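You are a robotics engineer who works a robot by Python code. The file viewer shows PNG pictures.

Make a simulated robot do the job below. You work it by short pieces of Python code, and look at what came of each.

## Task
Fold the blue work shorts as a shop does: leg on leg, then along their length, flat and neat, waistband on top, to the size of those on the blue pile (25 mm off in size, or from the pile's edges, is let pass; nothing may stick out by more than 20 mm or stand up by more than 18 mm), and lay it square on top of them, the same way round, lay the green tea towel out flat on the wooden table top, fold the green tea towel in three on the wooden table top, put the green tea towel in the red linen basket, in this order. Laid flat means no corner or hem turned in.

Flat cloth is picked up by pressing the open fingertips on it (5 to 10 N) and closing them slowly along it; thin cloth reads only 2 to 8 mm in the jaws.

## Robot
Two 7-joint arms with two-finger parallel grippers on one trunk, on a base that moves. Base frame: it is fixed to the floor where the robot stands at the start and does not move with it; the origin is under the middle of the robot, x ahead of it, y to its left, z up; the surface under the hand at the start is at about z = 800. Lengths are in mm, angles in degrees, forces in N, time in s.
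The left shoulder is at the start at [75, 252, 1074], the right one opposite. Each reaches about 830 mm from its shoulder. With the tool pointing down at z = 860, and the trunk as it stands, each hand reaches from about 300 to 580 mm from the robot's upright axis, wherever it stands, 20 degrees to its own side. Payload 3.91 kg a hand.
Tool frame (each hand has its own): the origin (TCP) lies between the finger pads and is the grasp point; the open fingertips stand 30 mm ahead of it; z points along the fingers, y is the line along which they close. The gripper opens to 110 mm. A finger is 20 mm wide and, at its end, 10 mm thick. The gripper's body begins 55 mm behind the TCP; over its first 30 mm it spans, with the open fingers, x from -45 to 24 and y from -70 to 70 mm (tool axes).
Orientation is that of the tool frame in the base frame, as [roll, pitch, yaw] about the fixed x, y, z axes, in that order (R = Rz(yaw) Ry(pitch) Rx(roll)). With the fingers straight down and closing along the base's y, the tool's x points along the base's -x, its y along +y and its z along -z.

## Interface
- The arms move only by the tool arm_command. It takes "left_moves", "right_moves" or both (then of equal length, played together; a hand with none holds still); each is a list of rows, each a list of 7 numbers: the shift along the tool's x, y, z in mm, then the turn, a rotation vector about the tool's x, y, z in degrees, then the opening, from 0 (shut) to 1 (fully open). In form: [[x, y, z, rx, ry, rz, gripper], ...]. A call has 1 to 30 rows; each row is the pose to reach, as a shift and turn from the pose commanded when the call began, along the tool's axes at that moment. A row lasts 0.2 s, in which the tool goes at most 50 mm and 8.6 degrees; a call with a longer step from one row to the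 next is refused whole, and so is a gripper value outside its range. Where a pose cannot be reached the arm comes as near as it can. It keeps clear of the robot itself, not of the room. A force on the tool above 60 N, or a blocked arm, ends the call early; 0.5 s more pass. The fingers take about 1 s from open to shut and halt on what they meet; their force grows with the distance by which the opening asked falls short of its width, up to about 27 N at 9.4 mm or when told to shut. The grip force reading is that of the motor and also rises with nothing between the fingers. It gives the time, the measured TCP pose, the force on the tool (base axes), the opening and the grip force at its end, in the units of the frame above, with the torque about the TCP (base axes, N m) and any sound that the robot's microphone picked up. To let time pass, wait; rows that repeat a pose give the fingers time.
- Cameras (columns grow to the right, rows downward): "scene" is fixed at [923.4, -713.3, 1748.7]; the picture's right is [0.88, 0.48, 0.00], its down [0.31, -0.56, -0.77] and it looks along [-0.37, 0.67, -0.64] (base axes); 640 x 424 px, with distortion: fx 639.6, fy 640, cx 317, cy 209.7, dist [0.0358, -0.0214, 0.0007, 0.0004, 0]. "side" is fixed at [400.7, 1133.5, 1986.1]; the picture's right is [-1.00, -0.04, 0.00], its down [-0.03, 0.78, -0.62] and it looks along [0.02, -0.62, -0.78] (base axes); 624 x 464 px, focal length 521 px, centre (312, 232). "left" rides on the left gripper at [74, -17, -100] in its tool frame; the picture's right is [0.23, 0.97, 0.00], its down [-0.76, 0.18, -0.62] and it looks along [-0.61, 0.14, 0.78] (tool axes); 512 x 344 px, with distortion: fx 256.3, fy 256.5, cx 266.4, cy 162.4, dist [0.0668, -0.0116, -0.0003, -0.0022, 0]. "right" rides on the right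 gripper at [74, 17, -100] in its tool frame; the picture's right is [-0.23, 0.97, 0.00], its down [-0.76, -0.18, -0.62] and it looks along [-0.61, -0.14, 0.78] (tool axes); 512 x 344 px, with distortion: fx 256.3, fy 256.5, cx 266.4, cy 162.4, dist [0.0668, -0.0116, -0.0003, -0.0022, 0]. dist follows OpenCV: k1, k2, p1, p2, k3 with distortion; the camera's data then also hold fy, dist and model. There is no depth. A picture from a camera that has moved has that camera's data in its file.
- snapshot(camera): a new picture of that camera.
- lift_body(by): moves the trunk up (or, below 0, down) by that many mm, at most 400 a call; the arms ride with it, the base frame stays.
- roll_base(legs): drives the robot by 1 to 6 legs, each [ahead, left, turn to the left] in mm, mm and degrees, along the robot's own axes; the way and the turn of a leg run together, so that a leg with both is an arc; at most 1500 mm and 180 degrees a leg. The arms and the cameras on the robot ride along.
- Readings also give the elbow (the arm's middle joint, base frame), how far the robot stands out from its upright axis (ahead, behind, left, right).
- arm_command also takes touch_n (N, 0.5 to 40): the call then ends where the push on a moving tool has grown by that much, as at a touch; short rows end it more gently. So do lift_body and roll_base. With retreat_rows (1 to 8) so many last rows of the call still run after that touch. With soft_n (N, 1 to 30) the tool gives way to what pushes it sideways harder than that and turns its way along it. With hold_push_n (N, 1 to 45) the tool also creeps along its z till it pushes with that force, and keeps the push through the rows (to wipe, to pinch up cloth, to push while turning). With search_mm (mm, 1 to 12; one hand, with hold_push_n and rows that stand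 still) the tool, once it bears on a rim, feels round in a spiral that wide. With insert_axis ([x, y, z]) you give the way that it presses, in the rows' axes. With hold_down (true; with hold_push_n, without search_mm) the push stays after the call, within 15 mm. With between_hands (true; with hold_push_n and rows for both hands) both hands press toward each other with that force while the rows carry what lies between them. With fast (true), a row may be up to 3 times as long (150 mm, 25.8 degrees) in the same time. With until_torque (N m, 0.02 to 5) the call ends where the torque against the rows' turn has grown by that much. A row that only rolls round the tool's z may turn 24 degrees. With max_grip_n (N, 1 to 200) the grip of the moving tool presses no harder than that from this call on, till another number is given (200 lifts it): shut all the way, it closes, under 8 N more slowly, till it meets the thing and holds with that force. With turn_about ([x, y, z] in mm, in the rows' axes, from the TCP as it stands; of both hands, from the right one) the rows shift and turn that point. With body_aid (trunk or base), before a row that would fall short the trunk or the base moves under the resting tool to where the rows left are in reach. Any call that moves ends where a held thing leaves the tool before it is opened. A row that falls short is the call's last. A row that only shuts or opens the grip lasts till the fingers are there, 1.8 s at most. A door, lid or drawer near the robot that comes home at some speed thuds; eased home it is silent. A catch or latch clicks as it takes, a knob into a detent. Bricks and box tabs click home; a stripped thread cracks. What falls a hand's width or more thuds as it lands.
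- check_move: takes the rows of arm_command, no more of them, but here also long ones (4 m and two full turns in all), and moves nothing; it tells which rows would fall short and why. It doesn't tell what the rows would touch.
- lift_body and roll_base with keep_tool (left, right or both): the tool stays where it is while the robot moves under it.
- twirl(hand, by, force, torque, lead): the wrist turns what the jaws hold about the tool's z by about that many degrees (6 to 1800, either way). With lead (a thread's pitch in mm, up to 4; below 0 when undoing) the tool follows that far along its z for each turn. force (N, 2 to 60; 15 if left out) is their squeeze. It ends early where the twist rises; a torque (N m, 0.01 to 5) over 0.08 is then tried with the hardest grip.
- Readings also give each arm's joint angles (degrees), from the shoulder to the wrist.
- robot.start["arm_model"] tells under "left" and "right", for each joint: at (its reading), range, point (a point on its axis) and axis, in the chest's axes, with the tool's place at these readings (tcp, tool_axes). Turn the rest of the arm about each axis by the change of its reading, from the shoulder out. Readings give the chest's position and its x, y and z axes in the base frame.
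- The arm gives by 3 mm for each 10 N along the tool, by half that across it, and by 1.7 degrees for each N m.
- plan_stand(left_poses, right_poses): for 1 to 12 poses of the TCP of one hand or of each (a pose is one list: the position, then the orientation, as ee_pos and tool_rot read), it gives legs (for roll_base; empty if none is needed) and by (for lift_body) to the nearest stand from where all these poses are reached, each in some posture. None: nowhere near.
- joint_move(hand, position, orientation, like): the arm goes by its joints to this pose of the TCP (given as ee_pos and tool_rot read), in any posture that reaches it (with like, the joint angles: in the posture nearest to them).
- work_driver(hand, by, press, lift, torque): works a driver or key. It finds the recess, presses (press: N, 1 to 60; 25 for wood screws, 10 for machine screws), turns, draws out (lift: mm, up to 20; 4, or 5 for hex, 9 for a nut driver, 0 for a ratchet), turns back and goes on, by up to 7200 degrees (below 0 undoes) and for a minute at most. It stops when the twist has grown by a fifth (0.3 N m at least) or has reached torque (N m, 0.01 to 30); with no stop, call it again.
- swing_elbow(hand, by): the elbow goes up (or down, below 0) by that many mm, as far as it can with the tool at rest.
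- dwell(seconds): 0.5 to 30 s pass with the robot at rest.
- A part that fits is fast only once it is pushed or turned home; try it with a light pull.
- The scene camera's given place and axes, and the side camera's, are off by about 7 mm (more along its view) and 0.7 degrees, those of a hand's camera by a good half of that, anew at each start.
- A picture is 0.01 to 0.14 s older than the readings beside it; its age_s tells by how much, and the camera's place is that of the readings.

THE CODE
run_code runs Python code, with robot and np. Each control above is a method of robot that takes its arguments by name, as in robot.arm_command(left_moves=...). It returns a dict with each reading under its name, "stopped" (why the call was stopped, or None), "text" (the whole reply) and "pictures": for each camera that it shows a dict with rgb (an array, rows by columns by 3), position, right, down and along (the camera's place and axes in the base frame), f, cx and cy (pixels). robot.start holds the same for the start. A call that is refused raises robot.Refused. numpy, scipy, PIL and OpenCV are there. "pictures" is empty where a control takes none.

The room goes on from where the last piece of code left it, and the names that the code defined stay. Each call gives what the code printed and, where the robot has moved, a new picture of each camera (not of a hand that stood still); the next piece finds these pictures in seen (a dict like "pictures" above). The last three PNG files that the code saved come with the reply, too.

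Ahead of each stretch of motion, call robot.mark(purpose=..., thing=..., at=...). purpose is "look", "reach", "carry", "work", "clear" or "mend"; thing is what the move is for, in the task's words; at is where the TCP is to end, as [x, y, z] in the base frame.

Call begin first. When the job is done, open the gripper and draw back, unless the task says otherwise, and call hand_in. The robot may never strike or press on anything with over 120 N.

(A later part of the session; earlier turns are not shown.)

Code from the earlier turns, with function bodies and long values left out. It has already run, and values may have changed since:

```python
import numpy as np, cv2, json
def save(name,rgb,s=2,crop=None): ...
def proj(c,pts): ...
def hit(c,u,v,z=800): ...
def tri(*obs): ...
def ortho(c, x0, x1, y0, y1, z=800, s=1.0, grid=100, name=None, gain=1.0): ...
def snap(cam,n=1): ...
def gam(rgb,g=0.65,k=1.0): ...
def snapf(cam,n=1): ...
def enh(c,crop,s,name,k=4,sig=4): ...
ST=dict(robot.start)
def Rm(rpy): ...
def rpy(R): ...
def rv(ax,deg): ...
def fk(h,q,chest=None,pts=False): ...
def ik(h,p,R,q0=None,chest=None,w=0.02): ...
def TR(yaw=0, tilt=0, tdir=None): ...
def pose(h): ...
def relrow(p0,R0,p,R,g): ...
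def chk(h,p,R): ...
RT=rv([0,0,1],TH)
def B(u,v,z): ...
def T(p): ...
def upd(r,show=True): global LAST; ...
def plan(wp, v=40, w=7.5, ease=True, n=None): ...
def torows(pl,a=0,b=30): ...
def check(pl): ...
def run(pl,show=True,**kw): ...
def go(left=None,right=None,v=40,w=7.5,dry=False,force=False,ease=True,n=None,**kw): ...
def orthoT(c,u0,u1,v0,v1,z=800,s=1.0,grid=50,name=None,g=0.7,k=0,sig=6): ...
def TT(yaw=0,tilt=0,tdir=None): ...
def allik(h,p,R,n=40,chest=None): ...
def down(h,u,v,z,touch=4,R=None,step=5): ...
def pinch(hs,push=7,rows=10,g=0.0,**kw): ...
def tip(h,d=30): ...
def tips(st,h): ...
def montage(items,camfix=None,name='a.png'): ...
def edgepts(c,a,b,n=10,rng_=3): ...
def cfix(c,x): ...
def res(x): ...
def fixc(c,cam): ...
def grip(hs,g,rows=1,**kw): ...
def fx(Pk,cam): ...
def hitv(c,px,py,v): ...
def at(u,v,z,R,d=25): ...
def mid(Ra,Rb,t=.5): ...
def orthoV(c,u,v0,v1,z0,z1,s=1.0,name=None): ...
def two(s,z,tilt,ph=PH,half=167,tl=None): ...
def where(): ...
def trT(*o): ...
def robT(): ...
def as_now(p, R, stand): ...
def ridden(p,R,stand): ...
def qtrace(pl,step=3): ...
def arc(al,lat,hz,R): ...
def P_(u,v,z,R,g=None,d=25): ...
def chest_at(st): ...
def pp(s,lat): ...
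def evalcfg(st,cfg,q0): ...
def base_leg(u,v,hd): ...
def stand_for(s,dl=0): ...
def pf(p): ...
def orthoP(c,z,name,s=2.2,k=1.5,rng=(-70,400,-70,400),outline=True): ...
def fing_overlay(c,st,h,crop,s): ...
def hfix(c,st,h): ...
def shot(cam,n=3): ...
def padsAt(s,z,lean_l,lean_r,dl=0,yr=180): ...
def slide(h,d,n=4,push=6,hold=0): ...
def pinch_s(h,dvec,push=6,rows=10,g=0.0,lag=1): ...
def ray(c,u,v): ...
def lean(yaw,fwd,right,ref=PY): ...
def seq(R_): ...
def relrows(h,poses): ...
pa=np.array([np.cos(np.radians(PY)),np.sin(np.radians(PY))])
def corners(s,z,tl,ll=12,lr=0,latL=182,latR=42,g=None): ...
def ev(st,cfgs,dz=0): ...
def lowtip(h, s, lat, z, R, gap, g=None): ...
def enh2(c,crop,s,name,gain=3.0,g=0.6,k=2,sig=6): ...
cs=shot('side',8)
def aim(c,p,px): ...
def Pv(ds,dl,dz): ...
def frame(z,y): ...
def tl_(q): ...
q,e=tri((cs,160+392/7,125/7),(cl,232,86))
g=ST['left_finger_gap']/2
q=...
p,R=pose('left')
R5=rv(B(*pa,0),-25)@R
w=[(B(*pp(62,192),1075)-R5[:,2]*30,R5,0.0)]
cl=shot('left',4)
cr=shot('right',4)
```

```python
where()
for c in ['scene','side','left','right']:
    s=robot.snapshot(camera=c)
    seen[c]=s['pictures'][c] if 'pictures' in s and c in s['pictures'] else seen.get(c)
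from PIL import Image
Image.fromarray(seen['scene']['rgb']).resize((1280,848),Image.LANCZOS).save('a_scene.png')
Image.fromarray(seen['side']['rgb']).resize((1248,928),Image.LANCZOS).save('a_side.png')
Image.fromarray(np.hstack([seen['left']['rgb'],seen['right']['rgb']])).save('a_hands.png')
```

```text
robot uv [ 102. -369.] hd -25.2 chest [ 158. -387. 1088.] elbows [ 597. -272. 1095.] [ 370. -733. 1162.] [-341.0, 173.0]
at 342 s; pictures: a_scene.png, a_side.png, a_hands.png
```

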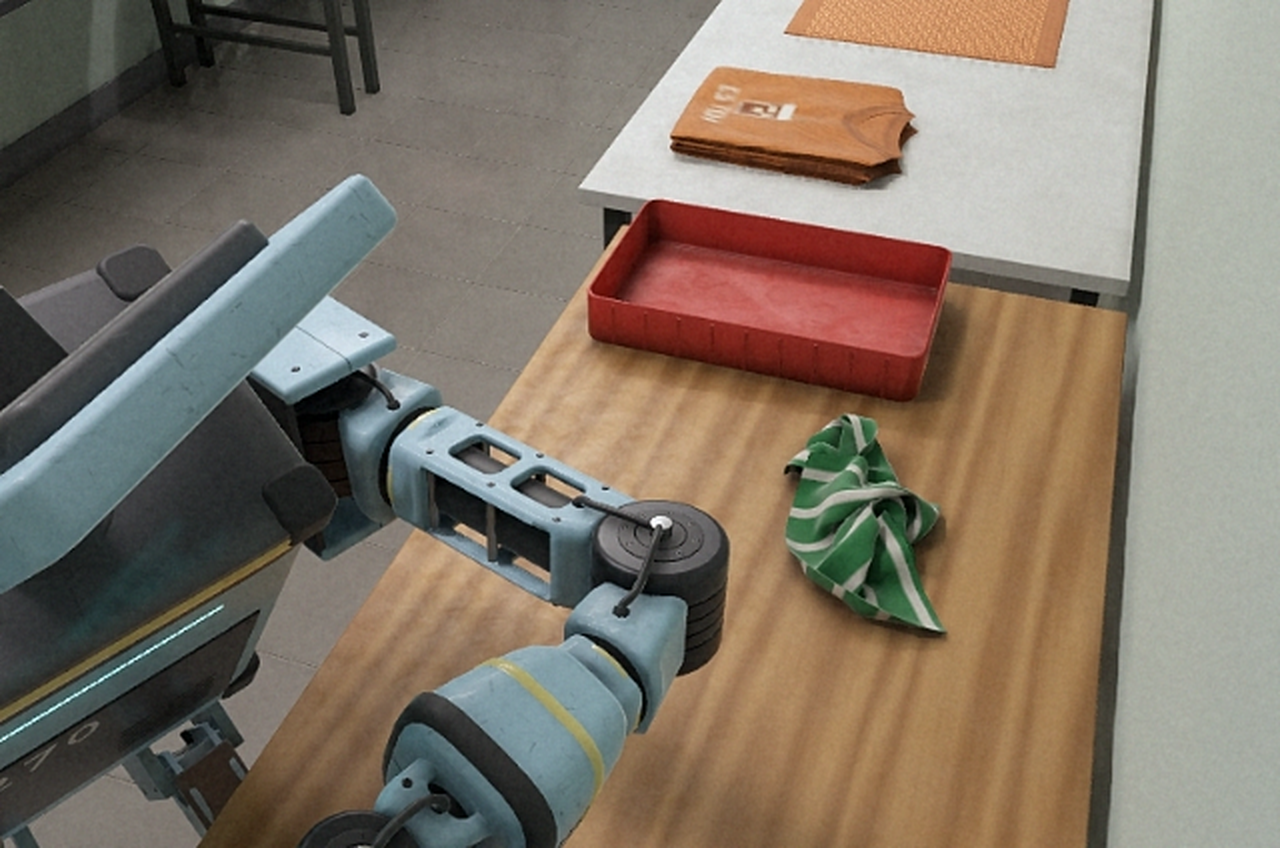

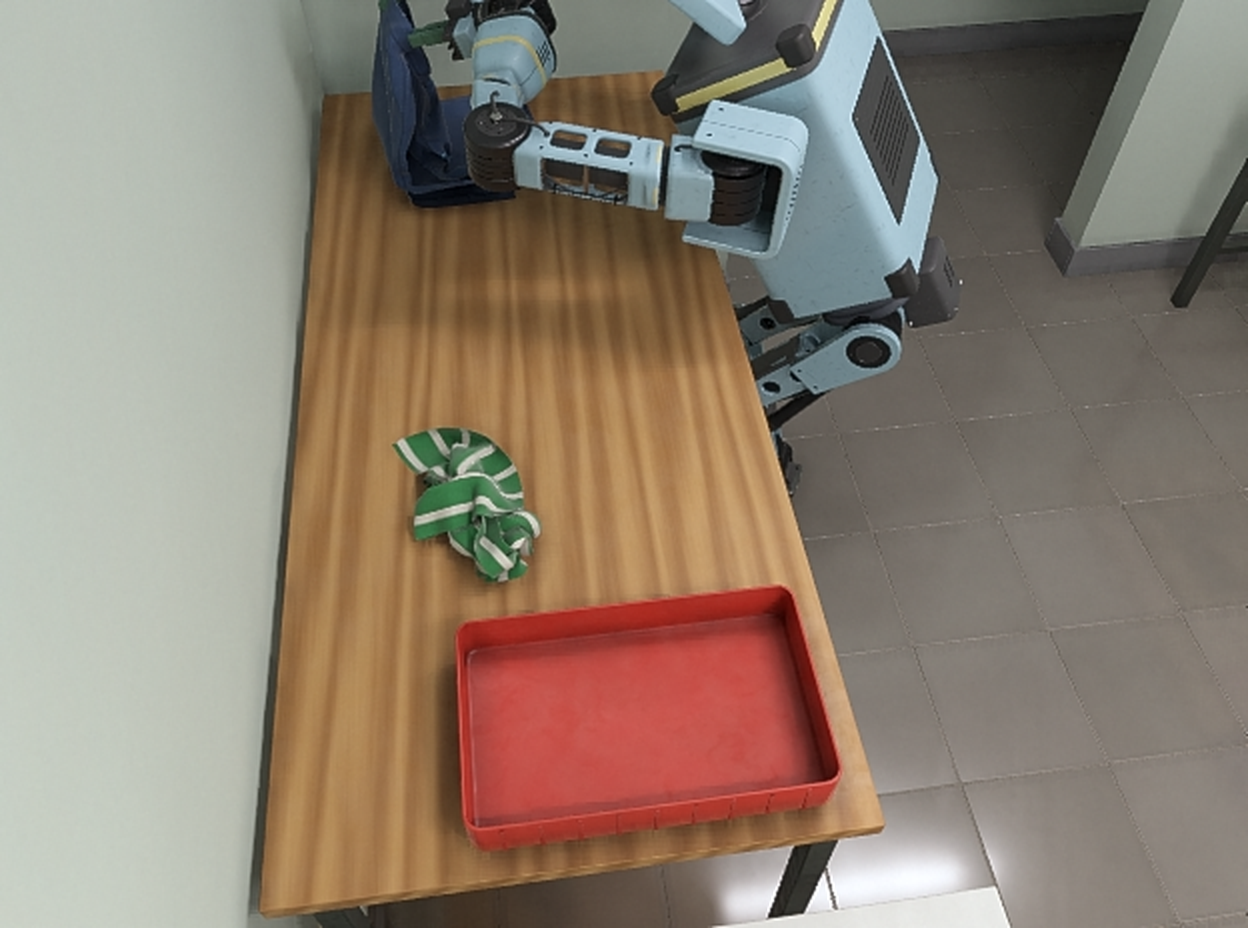

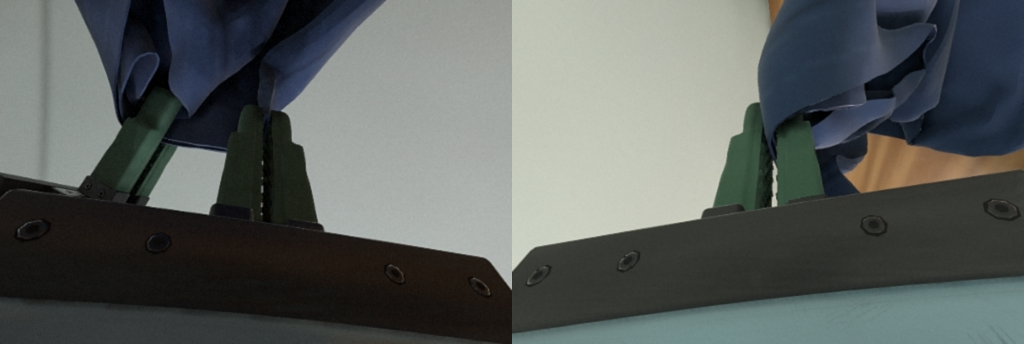

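```python
print([j['range'] for j in robot.start['arm_model']['left']['joints']] if 'joints' in robot.start['arm_model']['left'] else robot.start['arm_model']['left'])
for h in('left','right'):
    p,R=pose(h);print(h,T(p).round(0),'x',T(R[:,0]).round(2),'y',T(R[:,1]).round(2),'z',T(R[:,2]).round(2))
def ZX(z,x):
    z=np.asarray(z,float);z=z/np.linalg.norm(z);x=np.asarray(x,float);x=x-(x@z)*z;x/=np.linalg.norm(x)
    return RT@np.c_[x,np.cross(z,x),z]
print(RT@np.array([1,0,0.]),B(1,0,0))
STH=(115,-240,0)
RLh=ZX((0.55,-0.83,0.0),(0,0,-1))
pLh=at(545,-150,1510,RLh)
pn_,Rn_=as_now(pLh,RLh,STH);print(T(pn_))
pR,RR_=B(500,-480,1120),TT(80,55,80)
pRn,RRn=as_now(pR,RR_,STH);print(T(pRn))
pl0,Rl0=pose('left');pr0,Rr0=pose('right')
Lw=[(pl0+B(-8,4,10),Rl0,None),P_(*pp(110,200),1300,mid(Rl0,Rn_,.5)),(pn_,Rn_,None)]
Rw=[(pr0-Rr0[:,2]*30+B(0,-10,0),Rr0,0.45),P_(*pp(190,0),1130,TT(110,25,20),0.6),(pRn+B(60,10,0),RRn,0.7)]
pl=go(left=Lw,right=Rw,dry=True);qtrace(pl,3)
```

```text
{'at': [-1.98, 131.87, 57.13, 99.6, 126.54, -96.83, 43.02], 'range': [[-66.0, 170.0], [-23.0, 147.0], [-147.0, 147.0], [2.0, 144.0], [-164.0, 164.0], [-115.0, 115.0], [-172.0, 172.0]], 'point': [[20.0, 182.0, 0.0], [20.0, 252.0, 0.0], [22.3, 326.3, 66.6], [44.6, 483.0, 240.2], [102.4, 435.7, 310.8], [217.7, 294.3, 412.4], [246.6, 293.8, 365.6]], 'axis': [[0.0, -1.0, 0.0], [0.9994, 0.0, -0.0345], [-0.023, -0.7447, -0.6671], [0.8254, 0.3623, -0.4329], [-0.5523, 0.677, -0.4865], [-0.5853, -0.7305, -0.3519], [-0.5237, 0.0092, 0.8518]], 'slides': [False, False, False, False, False, False, False], 'tcp': [317.3, 292.5, 250.6], 'tool_axes': [[-0.8519, 0.0009, -0.5238], [0.0056, 1.0, -0.0074], [0.5237, -0.0092, -0.8518]]}
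left [ 693. -631. 1076.] x [-0.3   0.03 -0.95] y [ 0.32  0.94 -0.07] z [ 0.9  -0.33 -0.3 ]
right [ 753. -708. 1108.] x [ 0.16 -0.99 -0.  ] y [-0.86 -0.14 -0.5 ] z [ 0.49  0.08 -0.87]
[0.98570347 0.16848938 0.        ] [0.98570347 0.16848938 0.        ]
[ 526.12667655 -446.13844916 1510.        ]
[ 348.52435314 -750.30753038 1120.        ]
rows 18 CHECK: every row is in reach
l 0 [124.  12. -83.  97.  21. -92.  88.] 0.0 0.0 elb [ 597. -271. 1097.]
l 3 [130.  19. -76. 104.  28. -83.  79.] 0.0 0.0 elb [ 604. -230. 1133.]
l 6 [137.  23. -67. 100.  42. -69.  63.] 0.0 0.0 elb [ 598. -201. 1175.]
l 9 [142.  25. -60.  95.  58. -62.  49.] 0.0 0.0 elb [ 590. -179. 1204.]
l 12 [147.  28. -52.  92.  73. -62.  36.] 0.0 0.0 elb [ 580. -157. 1226.]
l 15 [150.  31. -43.  91.  88. -65.  27.] 0.0 0.0 elb [ 571. -133. 1239.]
l 17 [151.  32. -40.  91.  92. -66.  24.] 0.0 0.0 elb [ 569. -123. 1241.]
r 0 [135.   0. -69.  32.  80. -83. -92.] 0.0 0.0 elb [ 368. -736. 1168.]
r 3 [135.  15. -67.  47.  84. -91. -95.] 0.0 0.0 elb [ 327. -811. 1169.]
r 6 [ 135.   26.  -65.   57.   88.  -98. -101.] 0.0 0.0 elb [ 285. -861. 1161.]
r 9 [ 130.   37.  -59.   72.   99. -100.  -80.] 0.0 0.0 elb [ 241. -902. 1136.]
r 12 [123.  49. -54.  88. 113. -94. -56.] 0.0 0.0 elb [ 182. -935. 1103.]
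r 15 [114.  63. -50. 109. 124. -78. -34.] 0.0 0.0 elb [ 102. -955. 1076.]
r 17 [111.  69. -49. 118. 127. -70. -26.] 0.0 0.0 elb [  69. -957. 1072.]
at 342 s; pictures: scene, side
```

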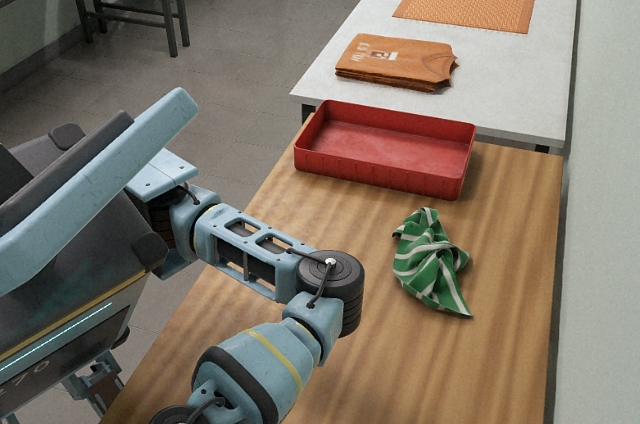

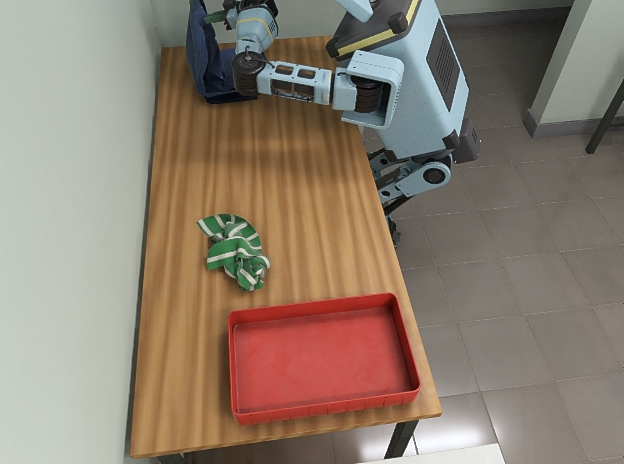

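```python
robot.mark(purpose='mend',thing='blue work shorts',at=pn_.tolist())
grip('right',0.4)
Lw=[(pl0+B(-8,4,14),Rl0,None),P_(*pp(110,200),1300,mid(Rl0,Rn_,.5)),(pn_+B(15,-20,0),Rn_,None)]
Rw=[(pr0-Rr0[:,2]*35+B(0,-12,0),Rr0,0.5),(B(640,-775,1150),TT(100,30,20),0.6),(B(520,-760,1140),TT(75,42,45),0.7)]
pl=go(left=Lw,right=Rw,v=30,dry=True);qtrace({'right':pl['right']},5)
go(left=Lw,right=Rw,v=30);where()
print(ST['left_opening'] if 'left_opening' in ST else [k for k in ST if 'left' in k])
S=shot('side',4);Rr=shot('right',4)
save('a.png',gam(S['rgb'],.6,1.2),5,(150,0,370,150))
```

```text
t=343.0 stop=None
  l uvz=[ 691.6 -631.8 1075.7] rot=[-166.1, 72.1, -175.9] F=[0.2, 0.9, -3.1] gap=2.8 gf=27.4 q=[124, 12, -84, 96, 20, -92, 88]
  r uvz=[ 752.5 -709.5 1107.7] rot=[-150.0, 0.1, -71.2] F=[-0.5, 0.5, 0.1] gap=44.3 gf=0.1 q=[134, 0, -69, 32, 80, -82, -92]
   right joints allow a turn about the tool's z of: [260.0, -80.0]
rows 20 CHECK: every row is in reach
r 0 [135.   0. -69.  32.  80. -83. -92.] 0.0 0.0 elb [ 368. -735. 1166.]
r 5 [134.  17. -66.  54.  84. -90. -86.] 0.0 0.0 elb [ 323. -819. 1162.]
r 10 [131.  28. -61.  71.  91. -93. -76.] 0.0 0.0 elb [ 281. -870. 1142.]
r 15 [125.  39. -55.  86. 101. -91. -56.] 0.0 0.0 elb [ 233. -910. 1112.]
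r 19 [121.  46. -52.  96. 106. -87. -45.] 0.0 0.0 elb [ 199. -929. 1093.]
t=348.2 stop=None
  l uvz=[ 542.7 -466.4 1510.9] rot=[104.8, 89.9, 32.9] F=[-0.8, -0.7, -6.5] gap=2.8 gf=27.3 q=[151, 30, -42, 87, 92, -64, 22]
  r uvz=[ 520.  -760.6 1140.3] rot=[-156.0, 35.5, -87.3] F=[-0.7, 0.6, 0.3] gap=76.3 gf=0.0 q=[120, 45, -50, 95, 106, -88, -45]
   left joints allow a turn about the tool's z of: [190.0, -150.0] | right joints allow a turn about the tool's z of: [220.0, -130.0]
robot uv [ 102. -369.] hd -25.2 chest [ 158. -387. 1087.] elbows [ 570. -135. 1243.] [ 202. -928. 1089.] [-341.0, 173.0]
['left_ee_pos', 'left_tool_rot', 'left_ft_force', 'left_torque', 'left_finger_gap', 'left_finger_force', 'left_joint angles', 'left_elbow', 'trunk travel left (down, up)', "left joints allow a turn about the tool's z of", 'stopped in row 6 (left hand)', 'left_mean force', 'stopped in row 5 (left hand)', 'stopped in row 7 (left hand)', 'stopped in row 8 (left hand)', 'stopped in row 9 (left hand)', 'stopped in row 4 (left hand)']
at 350 s; pictures: scene, right, left, side, a.png
```

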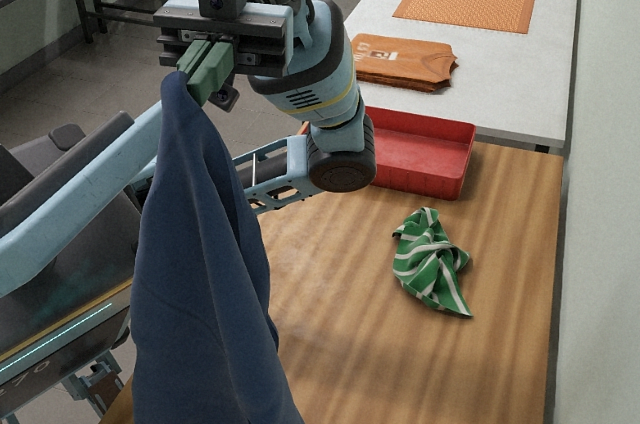

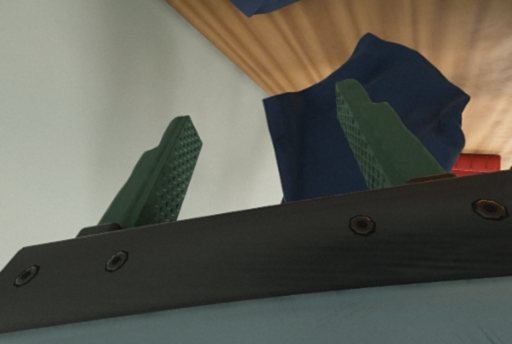

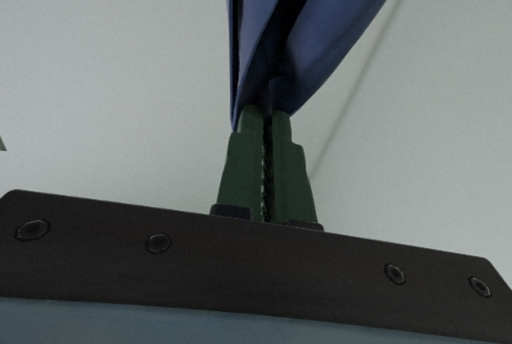

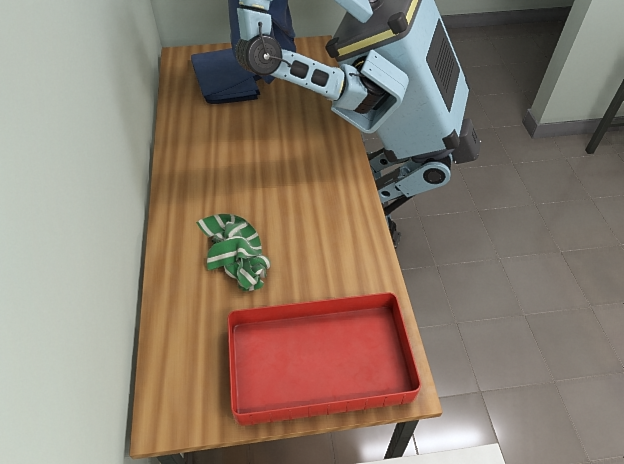

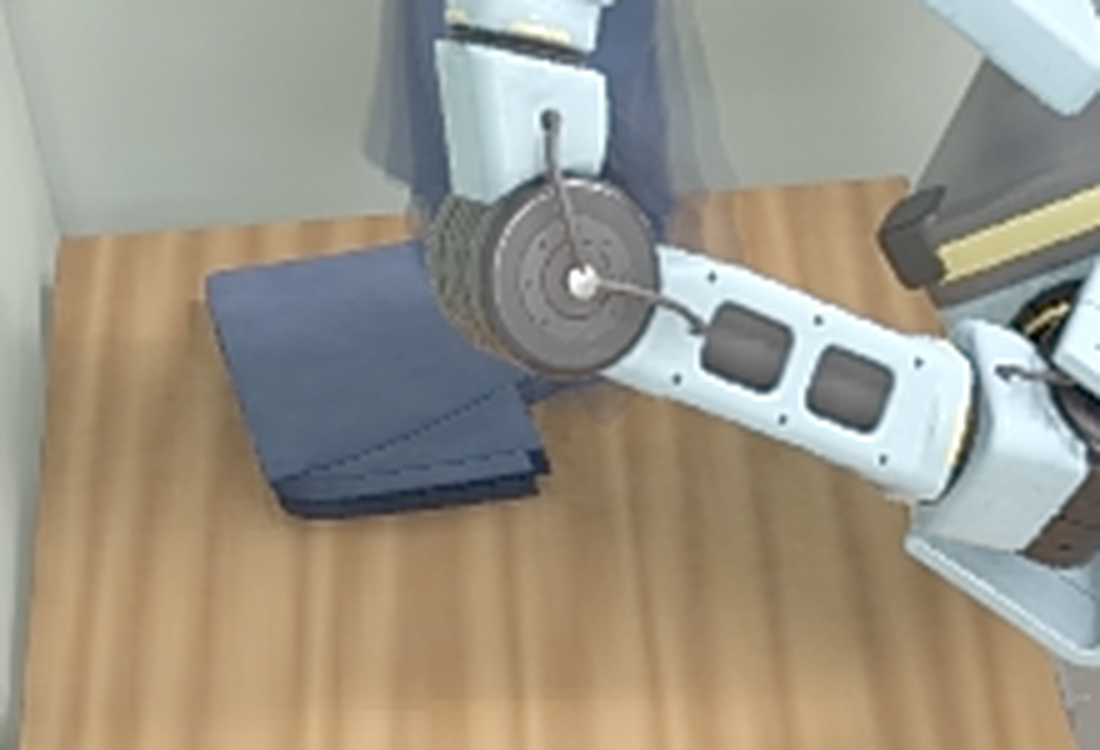

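```python
robot.mark(purpose='mend',thing='blue work shorts',at=pLh.tolist())
upd(robot.roll_base(legs=[base_leg(*STH)]));where()
upd(robot.dwell(seconds=1.5))
S=shot('side',1);C=shot('scene',1);Rr=shot('right',1)
enh2(C,(150,20,430,424),2.6,'a.png',1.5,1.5)
enh2(S,(170,0,400,230),4,'b.png',1.5,1.5)
```

```text
t=351.9 stop=None
  l uvz=[ 557.7 -143.3 1510.6] rot=[99.3, 89.9, 52.4] F=[-0.3, -0.7, -6.5] gap=2.8 gf=27.0 q=[151, 30, -42, 87, 92, -64, 22]
  r uvz=[ 662.  -419.1 1140.4] rot=[-156.0, 35.4, -62.2] F=[-0.6, -0.3, -0.3] gap=76.3 gf=0.1 q=[120, 45, -50, 95, 106, -88, -45]
robot uv [ 119. -236.] hd -0.4 chest [ 176. -234. 1087.] elbows [ 442.  168. 1243.] [ 444. -705. 1089.] [-341.0, 174.0]
t=353.6 stop=None
  l uvz=[ 557.8 -143.5 1510.7] rot=[98.3, 89.9, 51.4] F=[-0.1, -0.9, -6.4] gap=2.8 gf=27.0 q=[151, 30, -42, 87, 92, -64, 22]
  r uvz=[ 661.9 -419.1 1140.3] rot=[-156.0, 35.5, -62.2] F=[-0.7, -0.2, -0.5] gap=76.3 gf=0.1 q=[120, 45, -50, 95, 106, -88, -45]
at 354 s; pictures: scene, right, left, side, a.png, b.png
```

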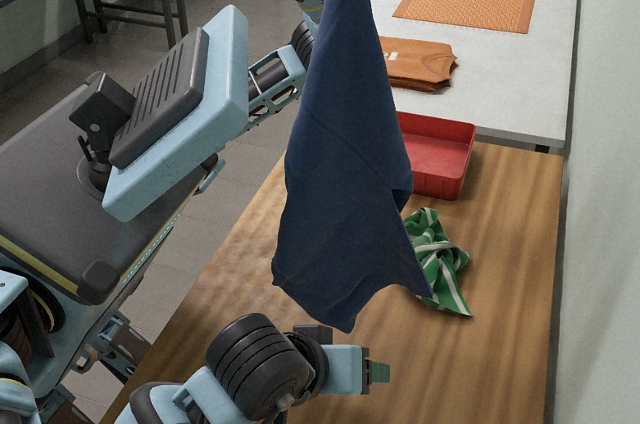

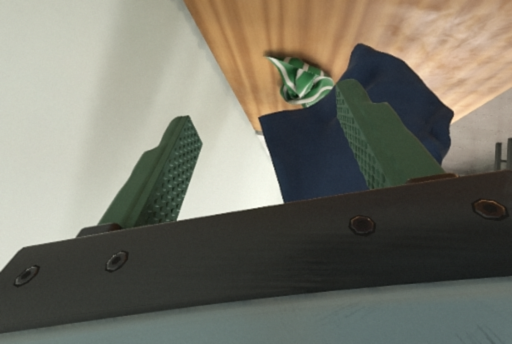

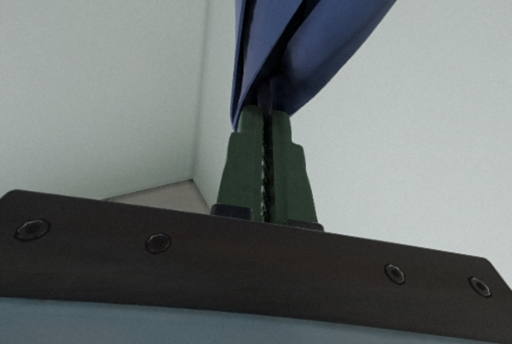

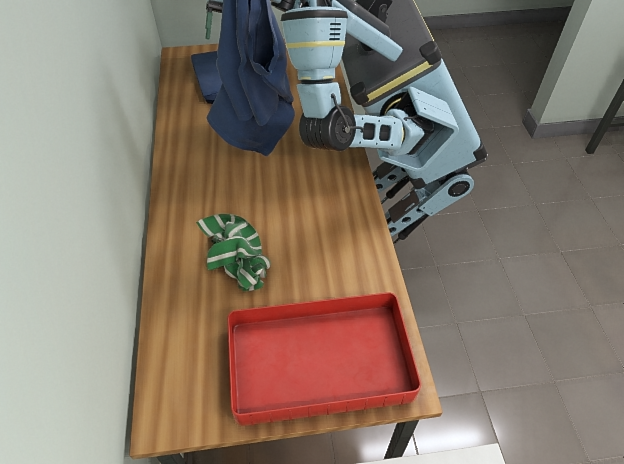

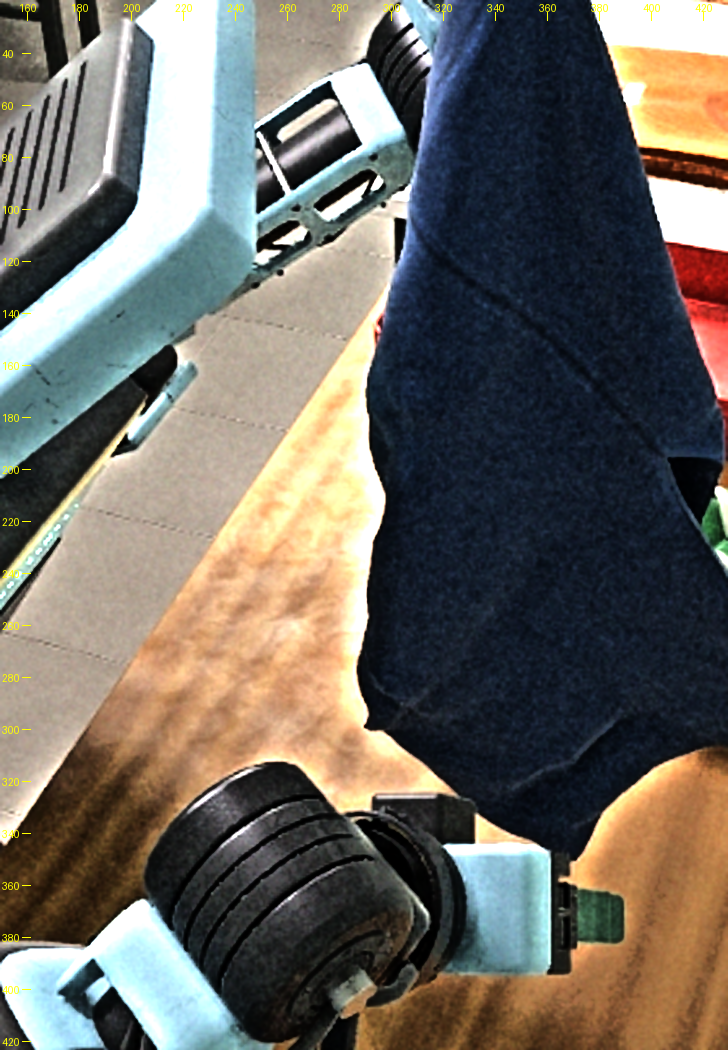

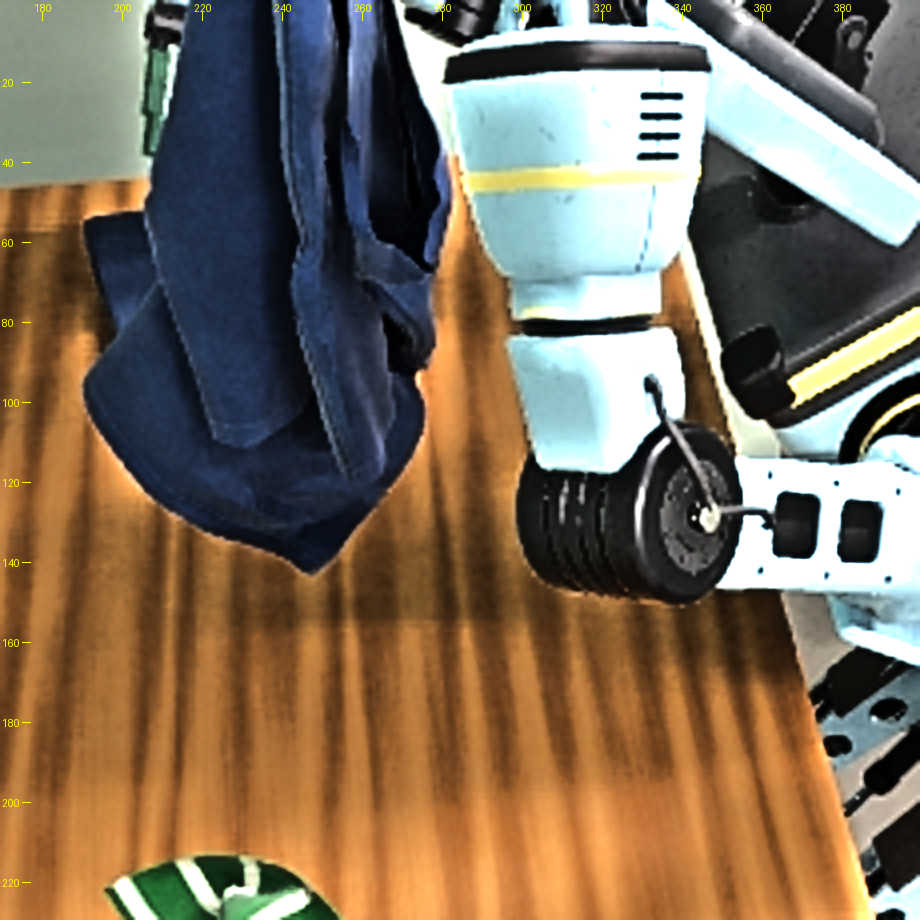

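```python
import time
upd(robot.dwell(seconds=3))
S=shot('side',1);C=shot('scene',1);Ll=shot('left',1)
S2_=shot('side',1)
print(np.abs(S['rgb'].astype(float)-S2_['rgb'].astype(float))[0:150,180:300].mean())
enh2(C,(240,0,460,350),3,'a.png',1.3,1.5)
enh2(S,(180,0,320,160),6.5,'b.png',1.5,1.5)
enh2(Ll,(150,0,420,160),4,'c.png',1.5,1.5)
```

```text
t=360.3 stop=None
  l uvz=[ 557.7 -143.4 1510.7] rot=[102.8, 89.9, 55.9] F=[-0.2, -0.7, -6.4] gap=2.8 gf=27.3 q=[151, 30, -42, 87, 92, -64, 22]
  r uvz=[ 661.9 -419.1 1140.3] rot=[-156.0, 35.5, -62.2] F=[-0.6, -0.1, -0.3] gap=76.3 gf=0.0 q=[120, 45, -50, 95, 106, -88, -45]
3.212833333333333
at 361 s; pictures: scene, left, side, a.png, b.png, c.png
```

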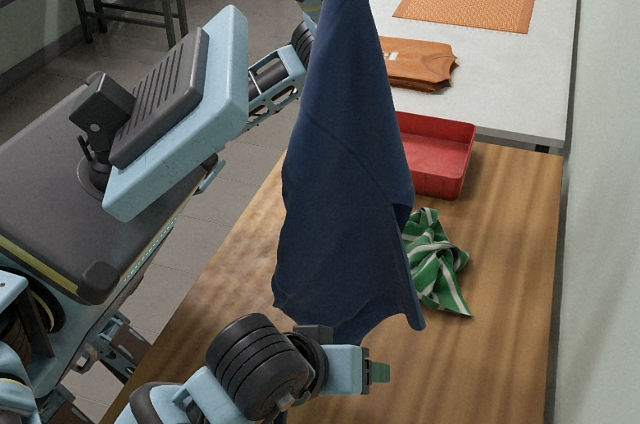

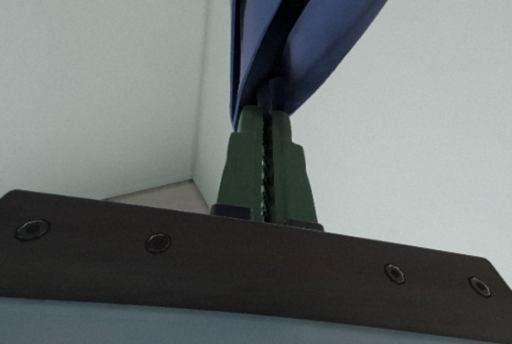

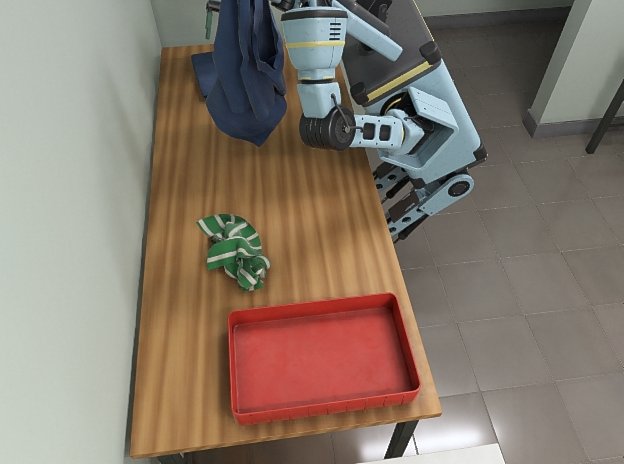

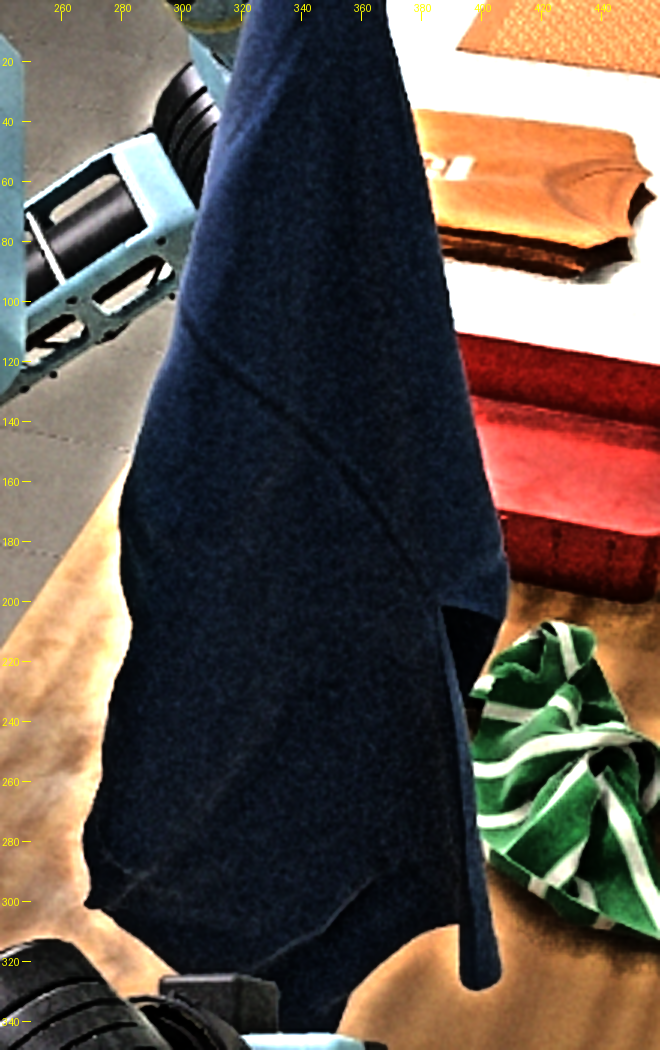

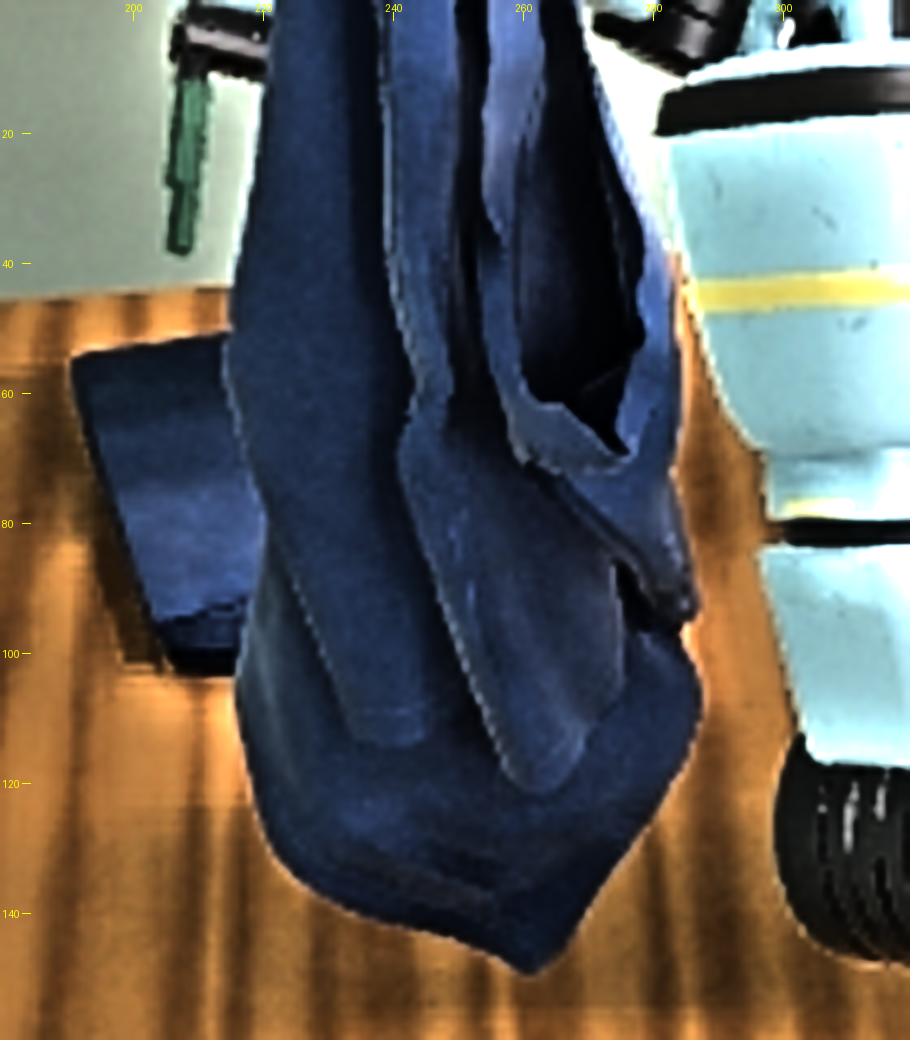

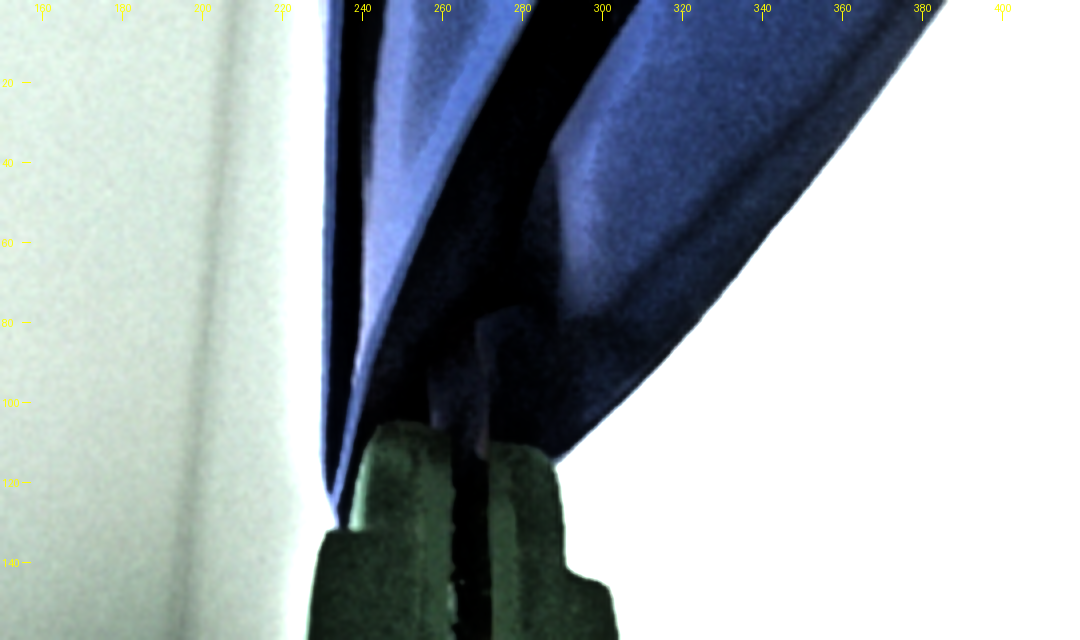

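```python
S1=tip('left',25);print(T(S1))
def on_ray(c,u,v,p0,d):
    o=np.array(c['position'],float);r=ray(c,u,v);r=np.asarray(r[1] if isinstance(r,tuple) else r);r=r/np.linalg.norm(r)
    t0=(p0-o)@r;h=np.linalg.norm(o+r*t0-p0)
    if h>d: return [T(o+r*t0).round(0),h]
    s=np.sqrt(d*d-h*h);return [T(o+r*(t0-s)).round(0),T(o+r*(t0+s)).round(0)]
for px in((260,69),(276,70),(265,62)):
    for d in(330,350,370): print(px,d,on_ray(S,*px,S1,d))
print(trT((S,283,72),(C,283,208)),trT((S,286,95),(C,268,300)),trT((S,261,149),(C,340,365)))
for hd in(0,20,40,60):
    R=ZX((np.cos(np.radians(hd)),np.sin(np.radians(hd)),0.15),(0,0,-1))
    for uv in((580,-150),(620,-100)):
        print(hd,uv,end=' ');pl=go(left=[P_(*uv,1510,R)],dry=True);qtrace(pl,100)
```

```text
[ 571.47084866 -164.28958986 1510.69033313]
(260, 69) 330 [array([ 573.,  133., 1368.]), array([ 567., -149., 1181.])]
(260, 69) 350 [array([ 573.,  164., 1388.]), array([ 567., -179., 1161.])]
(260, 69) 370 [array([ 574.,  191., 1406.]), array([ 566., -206., 1143.])]
(276, 70) 330 [array([ 541.,  127., 1359.]), array([ 527., -133., 1185.])]
(276, 70) 350 [array([ 542.,  159., 1380.]), array([ 525., -165., 1164.])]
(276, 70) 370 [array([ 544.,  187., 1399.]), array([ 523., -193., 1145.])]
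(265, 62) 330 [array([ 562.,  142., 1389.]), array([ 552., -178., 1182.])]
(265, 62) 350 [array([ 563.,  170., 1406.]), array([ 551., -206., 1164.])]
(265, 62) 370 [array([ 563.,  195., 1423.]), array([ 550., -231., 1147.])]
(array([ 501.1, -176.6, 1150. ]), [4.9, 4.9]) (array([ 495. , -245.3, 1022.7]), [0.5, 0.5]) (array([ 592.8, -201.9,  857.3]), [7.4, 7.4])
0 (580, -150) rows 10 CHECK: left hand would fall short: row 7, 8, 9, 10 (row 7: the arm would meet the robot's body; short by 1.0 mm and 3.0 degrees; the last pose is in reach with the trunk moved by -50.0 mm; with body_aid the robot looks for a place from which the rows are in reach)
l 0 [152.  31. -43.  88.  90. -64.  24.] 0.0 0.0 elb [ 439.  170. 1245.]
l 9 [167.  21. -63.  97.  42. -97.  61.] 0.0 0.0 elb [ 408.  110. 1316.]
0 (620, -100) rows 10 CHECK: every row is in reach
l 0 [151.  31. -43.  88.  90. -64.  24.] 0.0 0.0 elb [ 439.  170. 1244.]
l 9 [165.  28. -65.  97.  43. -89.  58.] 0.0 0.0 elb [ 407.  150. 1297.]
20 (580, -150) rows 12 CHECK: left hand would fall short: row 7, 8, 9, 10, 11, 12 (row 7: the arm would meet the robot's body; short by 1.0 mm and 4.0 degrees; the last pose is in reach with the trunk moved by 150.0 mm; with body_aid the robot looks for a place from which the rows are in reach)
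l 0 [152.  31. -43.  88.  89. -64.  24.] 0.0 0.0 elb [ 438.  170. 1246.]
l 11 [ 167.   10.  -65.   88.   27. -112.   57.] 4.2 1.6 elb [ 417.   48. 1324.]
20 (620, -100) rows 12 CHECK: left hand would fall short: row 10, 11, 12 (row 10: the arm would meet the robot's body; short by 7.0 mm and 10.0 degrees; the last pose is in reach with the trunk moved by -50.0 mm; with body_aid the robot looks for a place from which the rows are in reach)
l 0 [152.  31. -43.  88.  90. -64.  24.] 0.0 0.0 elb [ 438.  170. 1245.]
l 11 [ 167.   17.  -69.   89.   31. -106.   58.] 0.0 0.0 elb [ 414.   91. 1317.]
40 (580, -150) rows 15 CHECK: left hand would fall short: row 7, 8, 9, 10, 11, 12, 13, 14, 15 (row 7: the arm would meet the robot's body; short by 1.0 mm and 4.0 degrees; the last pose is in reach with the trunk moved by 150.0 mm; with body_aid the robot looks for a place from which the rows are in reach)
l 0 [152.  31. -43.  88.  90. -64.  24.] 0.0 0.0 elb [ 438.  169. 1246.]
l 14 [ 167.    1.  -69.   72.   13. -112.   51.] 36.6 8.4 elb [ 419.   -6. 1322.]
40 (620, -100) rows 15 CHECK: left hand would fall short: row 9, 10, 11, 12, 13, 14, 15 (row 9: the arm would meet the robot's body; short by 2.0 mm and 4.0 degrees; the last pose is in reach with the trunk moved by 150.0 mm; with body_aid the robot looks for a place from which the rows are in reach)
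l 0 [152.  31. -43.  88.  90. -64.  24.] 0.0 0.0 elb [ 439.  170. 1245.]
l 14 [ 167.    8.  -74.   76.   18. -112.   54.] 15.9 4.1 elb [ 421.   36. 1321.]
60 (580, -150) rows 17 CHECK: left hand would fall short: row 7, 8, 9, 10, 11, 12, 13, 14, 15, 16, 17 (row 7: the arm would meet the robot's body; short by 1.0 mm and 4.0 degrees; no clear posture reaches the last pose from here; it does with the base -71.0 mm ahead and -71.0 to the left and the trunk moved by 150.0; with body_aid the robot looks for a place from which the rows are in reach)
l 0 [152.  31. -43.  88.  89. -64.  24.] 0.0 0.0 elb [ 438.  169. 1246.]
l 16 [ 147.  -20.  -37.   60.  -57. -112.   19.] 14.1 6.2 elb [ 460. -113. 1230.]
60 (620, -100) rows 17 CHECK: left hand would fall short: row 9, 10, 11, 12, 13, 14, 15, 16, 17 (row 9: the arm would meet the robot's body; short by 3.0 mm and 7.0 degrees; the last pose is in reach with the trunk moved by 100.0 mm; with body_aid the robot looks for a place from which the rows are in reach)
l 0 [152.  31. -43.  88.  90. -64.  24.] 0.0 0.0 elb [ 438.  170. 1246.]
l 16 [ 148.  -17.  -34.   55.  -54. -112.   23.] 0.0 0.0 elb [ 462.  -98. 1238.]
at 367 s; pictures: scene, side
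```

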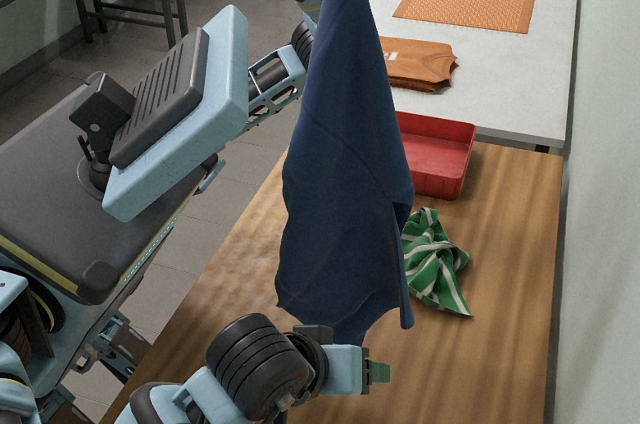

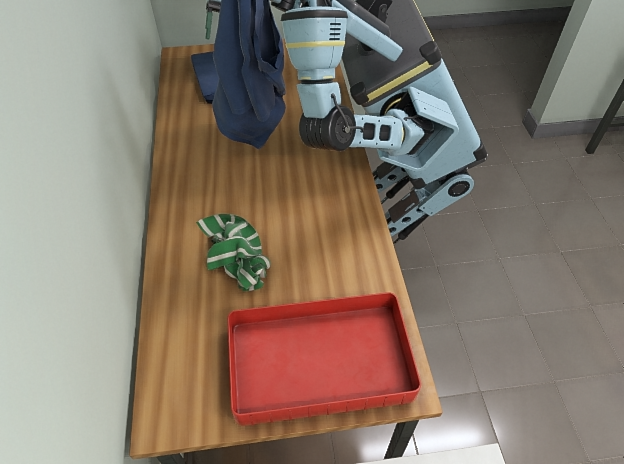

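```python
def HD(hd,up=0): return ZX((np.cos(np.radians(hd))*np.cos(np.radians(up)),np.sin(np.radians(hd))*np.cos(np.radians(up)),np.sin(np.radians(up))),(0,0,-1))
for hd,up,uvz in((20,10,(640,-70,1460)),(30,15,(640,-50,1460)),(30,25,(640,-60,1460)),(40,20,(640,-20,1460)),(20,20,(680,-100,1460))):
    R=HD(hd,up)
    print(hd,up,uvz,end=' ');pl=go(left=[P_(*uvz,R)],dry=True);qtrace(pl,100)
for hd,tl,uvz in((45,72,(520,-190,1130)),(35,70,(520,-160,1130)),(45,72,(640,-70,1115))):
    R=TT(hd,tl,hd);print(hd,tl,uvz,end=' ');pl=go(right=[P_(*uvz,R)],dry=True);qtrace(pl,100)
```

```text
20 10 (640, -70, 1460) rows 12 CHECK: left hand would fall short: row 8, 9, 10, 11, 12 (row 8: the arm would meet the robot's body; short by 6.0 mm and 5.0 degrees; the last pose is in reach with the trunk moved by -50.0 mm; with body_aid the robot looks for a place from which the rows are in reach)
l 0 [151.  31. -43.  88.  90. -64.  24.] 0.0 0.0 elb [ 439.  171. 1244.]
l 11 [ 163.   26.  -74.  101.   30. -104.   65.] 0.0 0.0 elb [ 419.  137. 1292.]
30 15 (640, -50, 1460) rows 14 CHECK: left hand would fall short: row 8, 9, 10, 11, 12, 13, 14 (row 8: the arm would meet the robot's body; short by 5.0 mm and 4.0 degrees; the last pose is in reach with the trunk moved by -50.0 mm; with body_aid the robot looks for a place from which the rows are in reach)
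l 0 [151.  31. -43.  88.  90. -64.  24.] 0.0 0.0 elb [ 439.  171. 1243.]
l 13 [ 164.   25.  -79.  100.   21. -110.   65.] 0.0 0.0 elb [ 422.  131. 1292.]
30 25 (640, -60, 1460) rows 14 CHECK: left hand would fall short: row 9, 10, 11, 12, 13, 14 (row 9: the arm would meet the robot's body; short by 7.0 mm and 6.0 degrees; the last pose is in reach with the trunk moved by -50.0 mm; with body_aid the robot looks for a place from which the rows are in reach)
l 0 [151.  31. -43.  88.  90. -64.  23.] 0.0 0.0 elb [ 439.  172. 1243.]
l 13 [ 159.   25.  -79.  104.    8. -108.   64.] 0.0 0.0 elb [ 438.  134. 1273.]
40 20 (640, -20, 1460) rows 15 CHECK: left hand would fall short: row 8, 9, 10, 11, 12, 13, 14, 15 (row 8: the arm would meet the robot's body; short by 5.0 mm and 4.0 degrees; another posture of the arm reaches the last pose; with body_aid the robot looks for a place from which the rows are in reach)
l 0 [151.  31. -43.  88.  90. -64.  23.] 0.0 0.0 elb [ 439.  172. 1243.]
l 14 [ 167.   26.  -89.  100.   17. -112.   67.] 0.8 0.3 elb [ 411.  138. 1300.]
20 20 (680, -100, 1460) rows 12 CHECK: every row is in reach
l 0 [151.  31. -43.  88.  89. -63.  24.] 0.0 0.0 elb [ 440.  171. 1243.]
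l 11 [156.  22. -76.  97.  13. -98.  66.] 0.0 0.0 elb [ 451.  113. 1267.]
45 72 (520, -190, 1130) rows 9 CHECK: right hand would fall short: row 8, 9 (row 8: the arm would meet the robot's body; short by 5.0 mm and 1.0 degrees; the last pose is in reach with the trunk moved by 100.0 mm; with body_aid the robot looks for a place from which the rows are in reach)
r 0 [119.  45. -50.  98. 105. -86. -41.] 0.0 0.0 elb [ 443. -707. 1086.]
r 8 [117.  20. -56. 141.  45. -88.  65.] 3.7 0.7 elb [ 515. -576. 1069.]
35 70 (520, -160, 1130) rows 10 CHECK: right hand would fall short: row 8, 9, 10 (row 8: the arm would meet the robot's body; short by 22.0 mm and 5.0 degrees; the last pose is in reach with the trunk moved by 100.0 mm; with body_aid the robot looks for a place from which the rows are in reach)
r 0 [119.  45. -50.  98. 105. -86. -41.] 0.0 0.0 elb [ 444. -707. 1086.]
r 9 [ 124.   10.  -63.  136.   40. -101.   77.] 0.0 0.0 elb [ 524. -515. 1108.]
45 72 (640, -70, 1115) rows 10 CHECK: every row is in reach
r 0 [119.  44. -50.  97. 105. -86. -42.] 0.0 0.0 elb [ 447. -703. 1087.]
r 9 [112.   4. -62. 109.  32. -72.  51.] 0.0 0.0 elb [ 524. -485. 1035.]
at 367 s; pictures: scene, side
```

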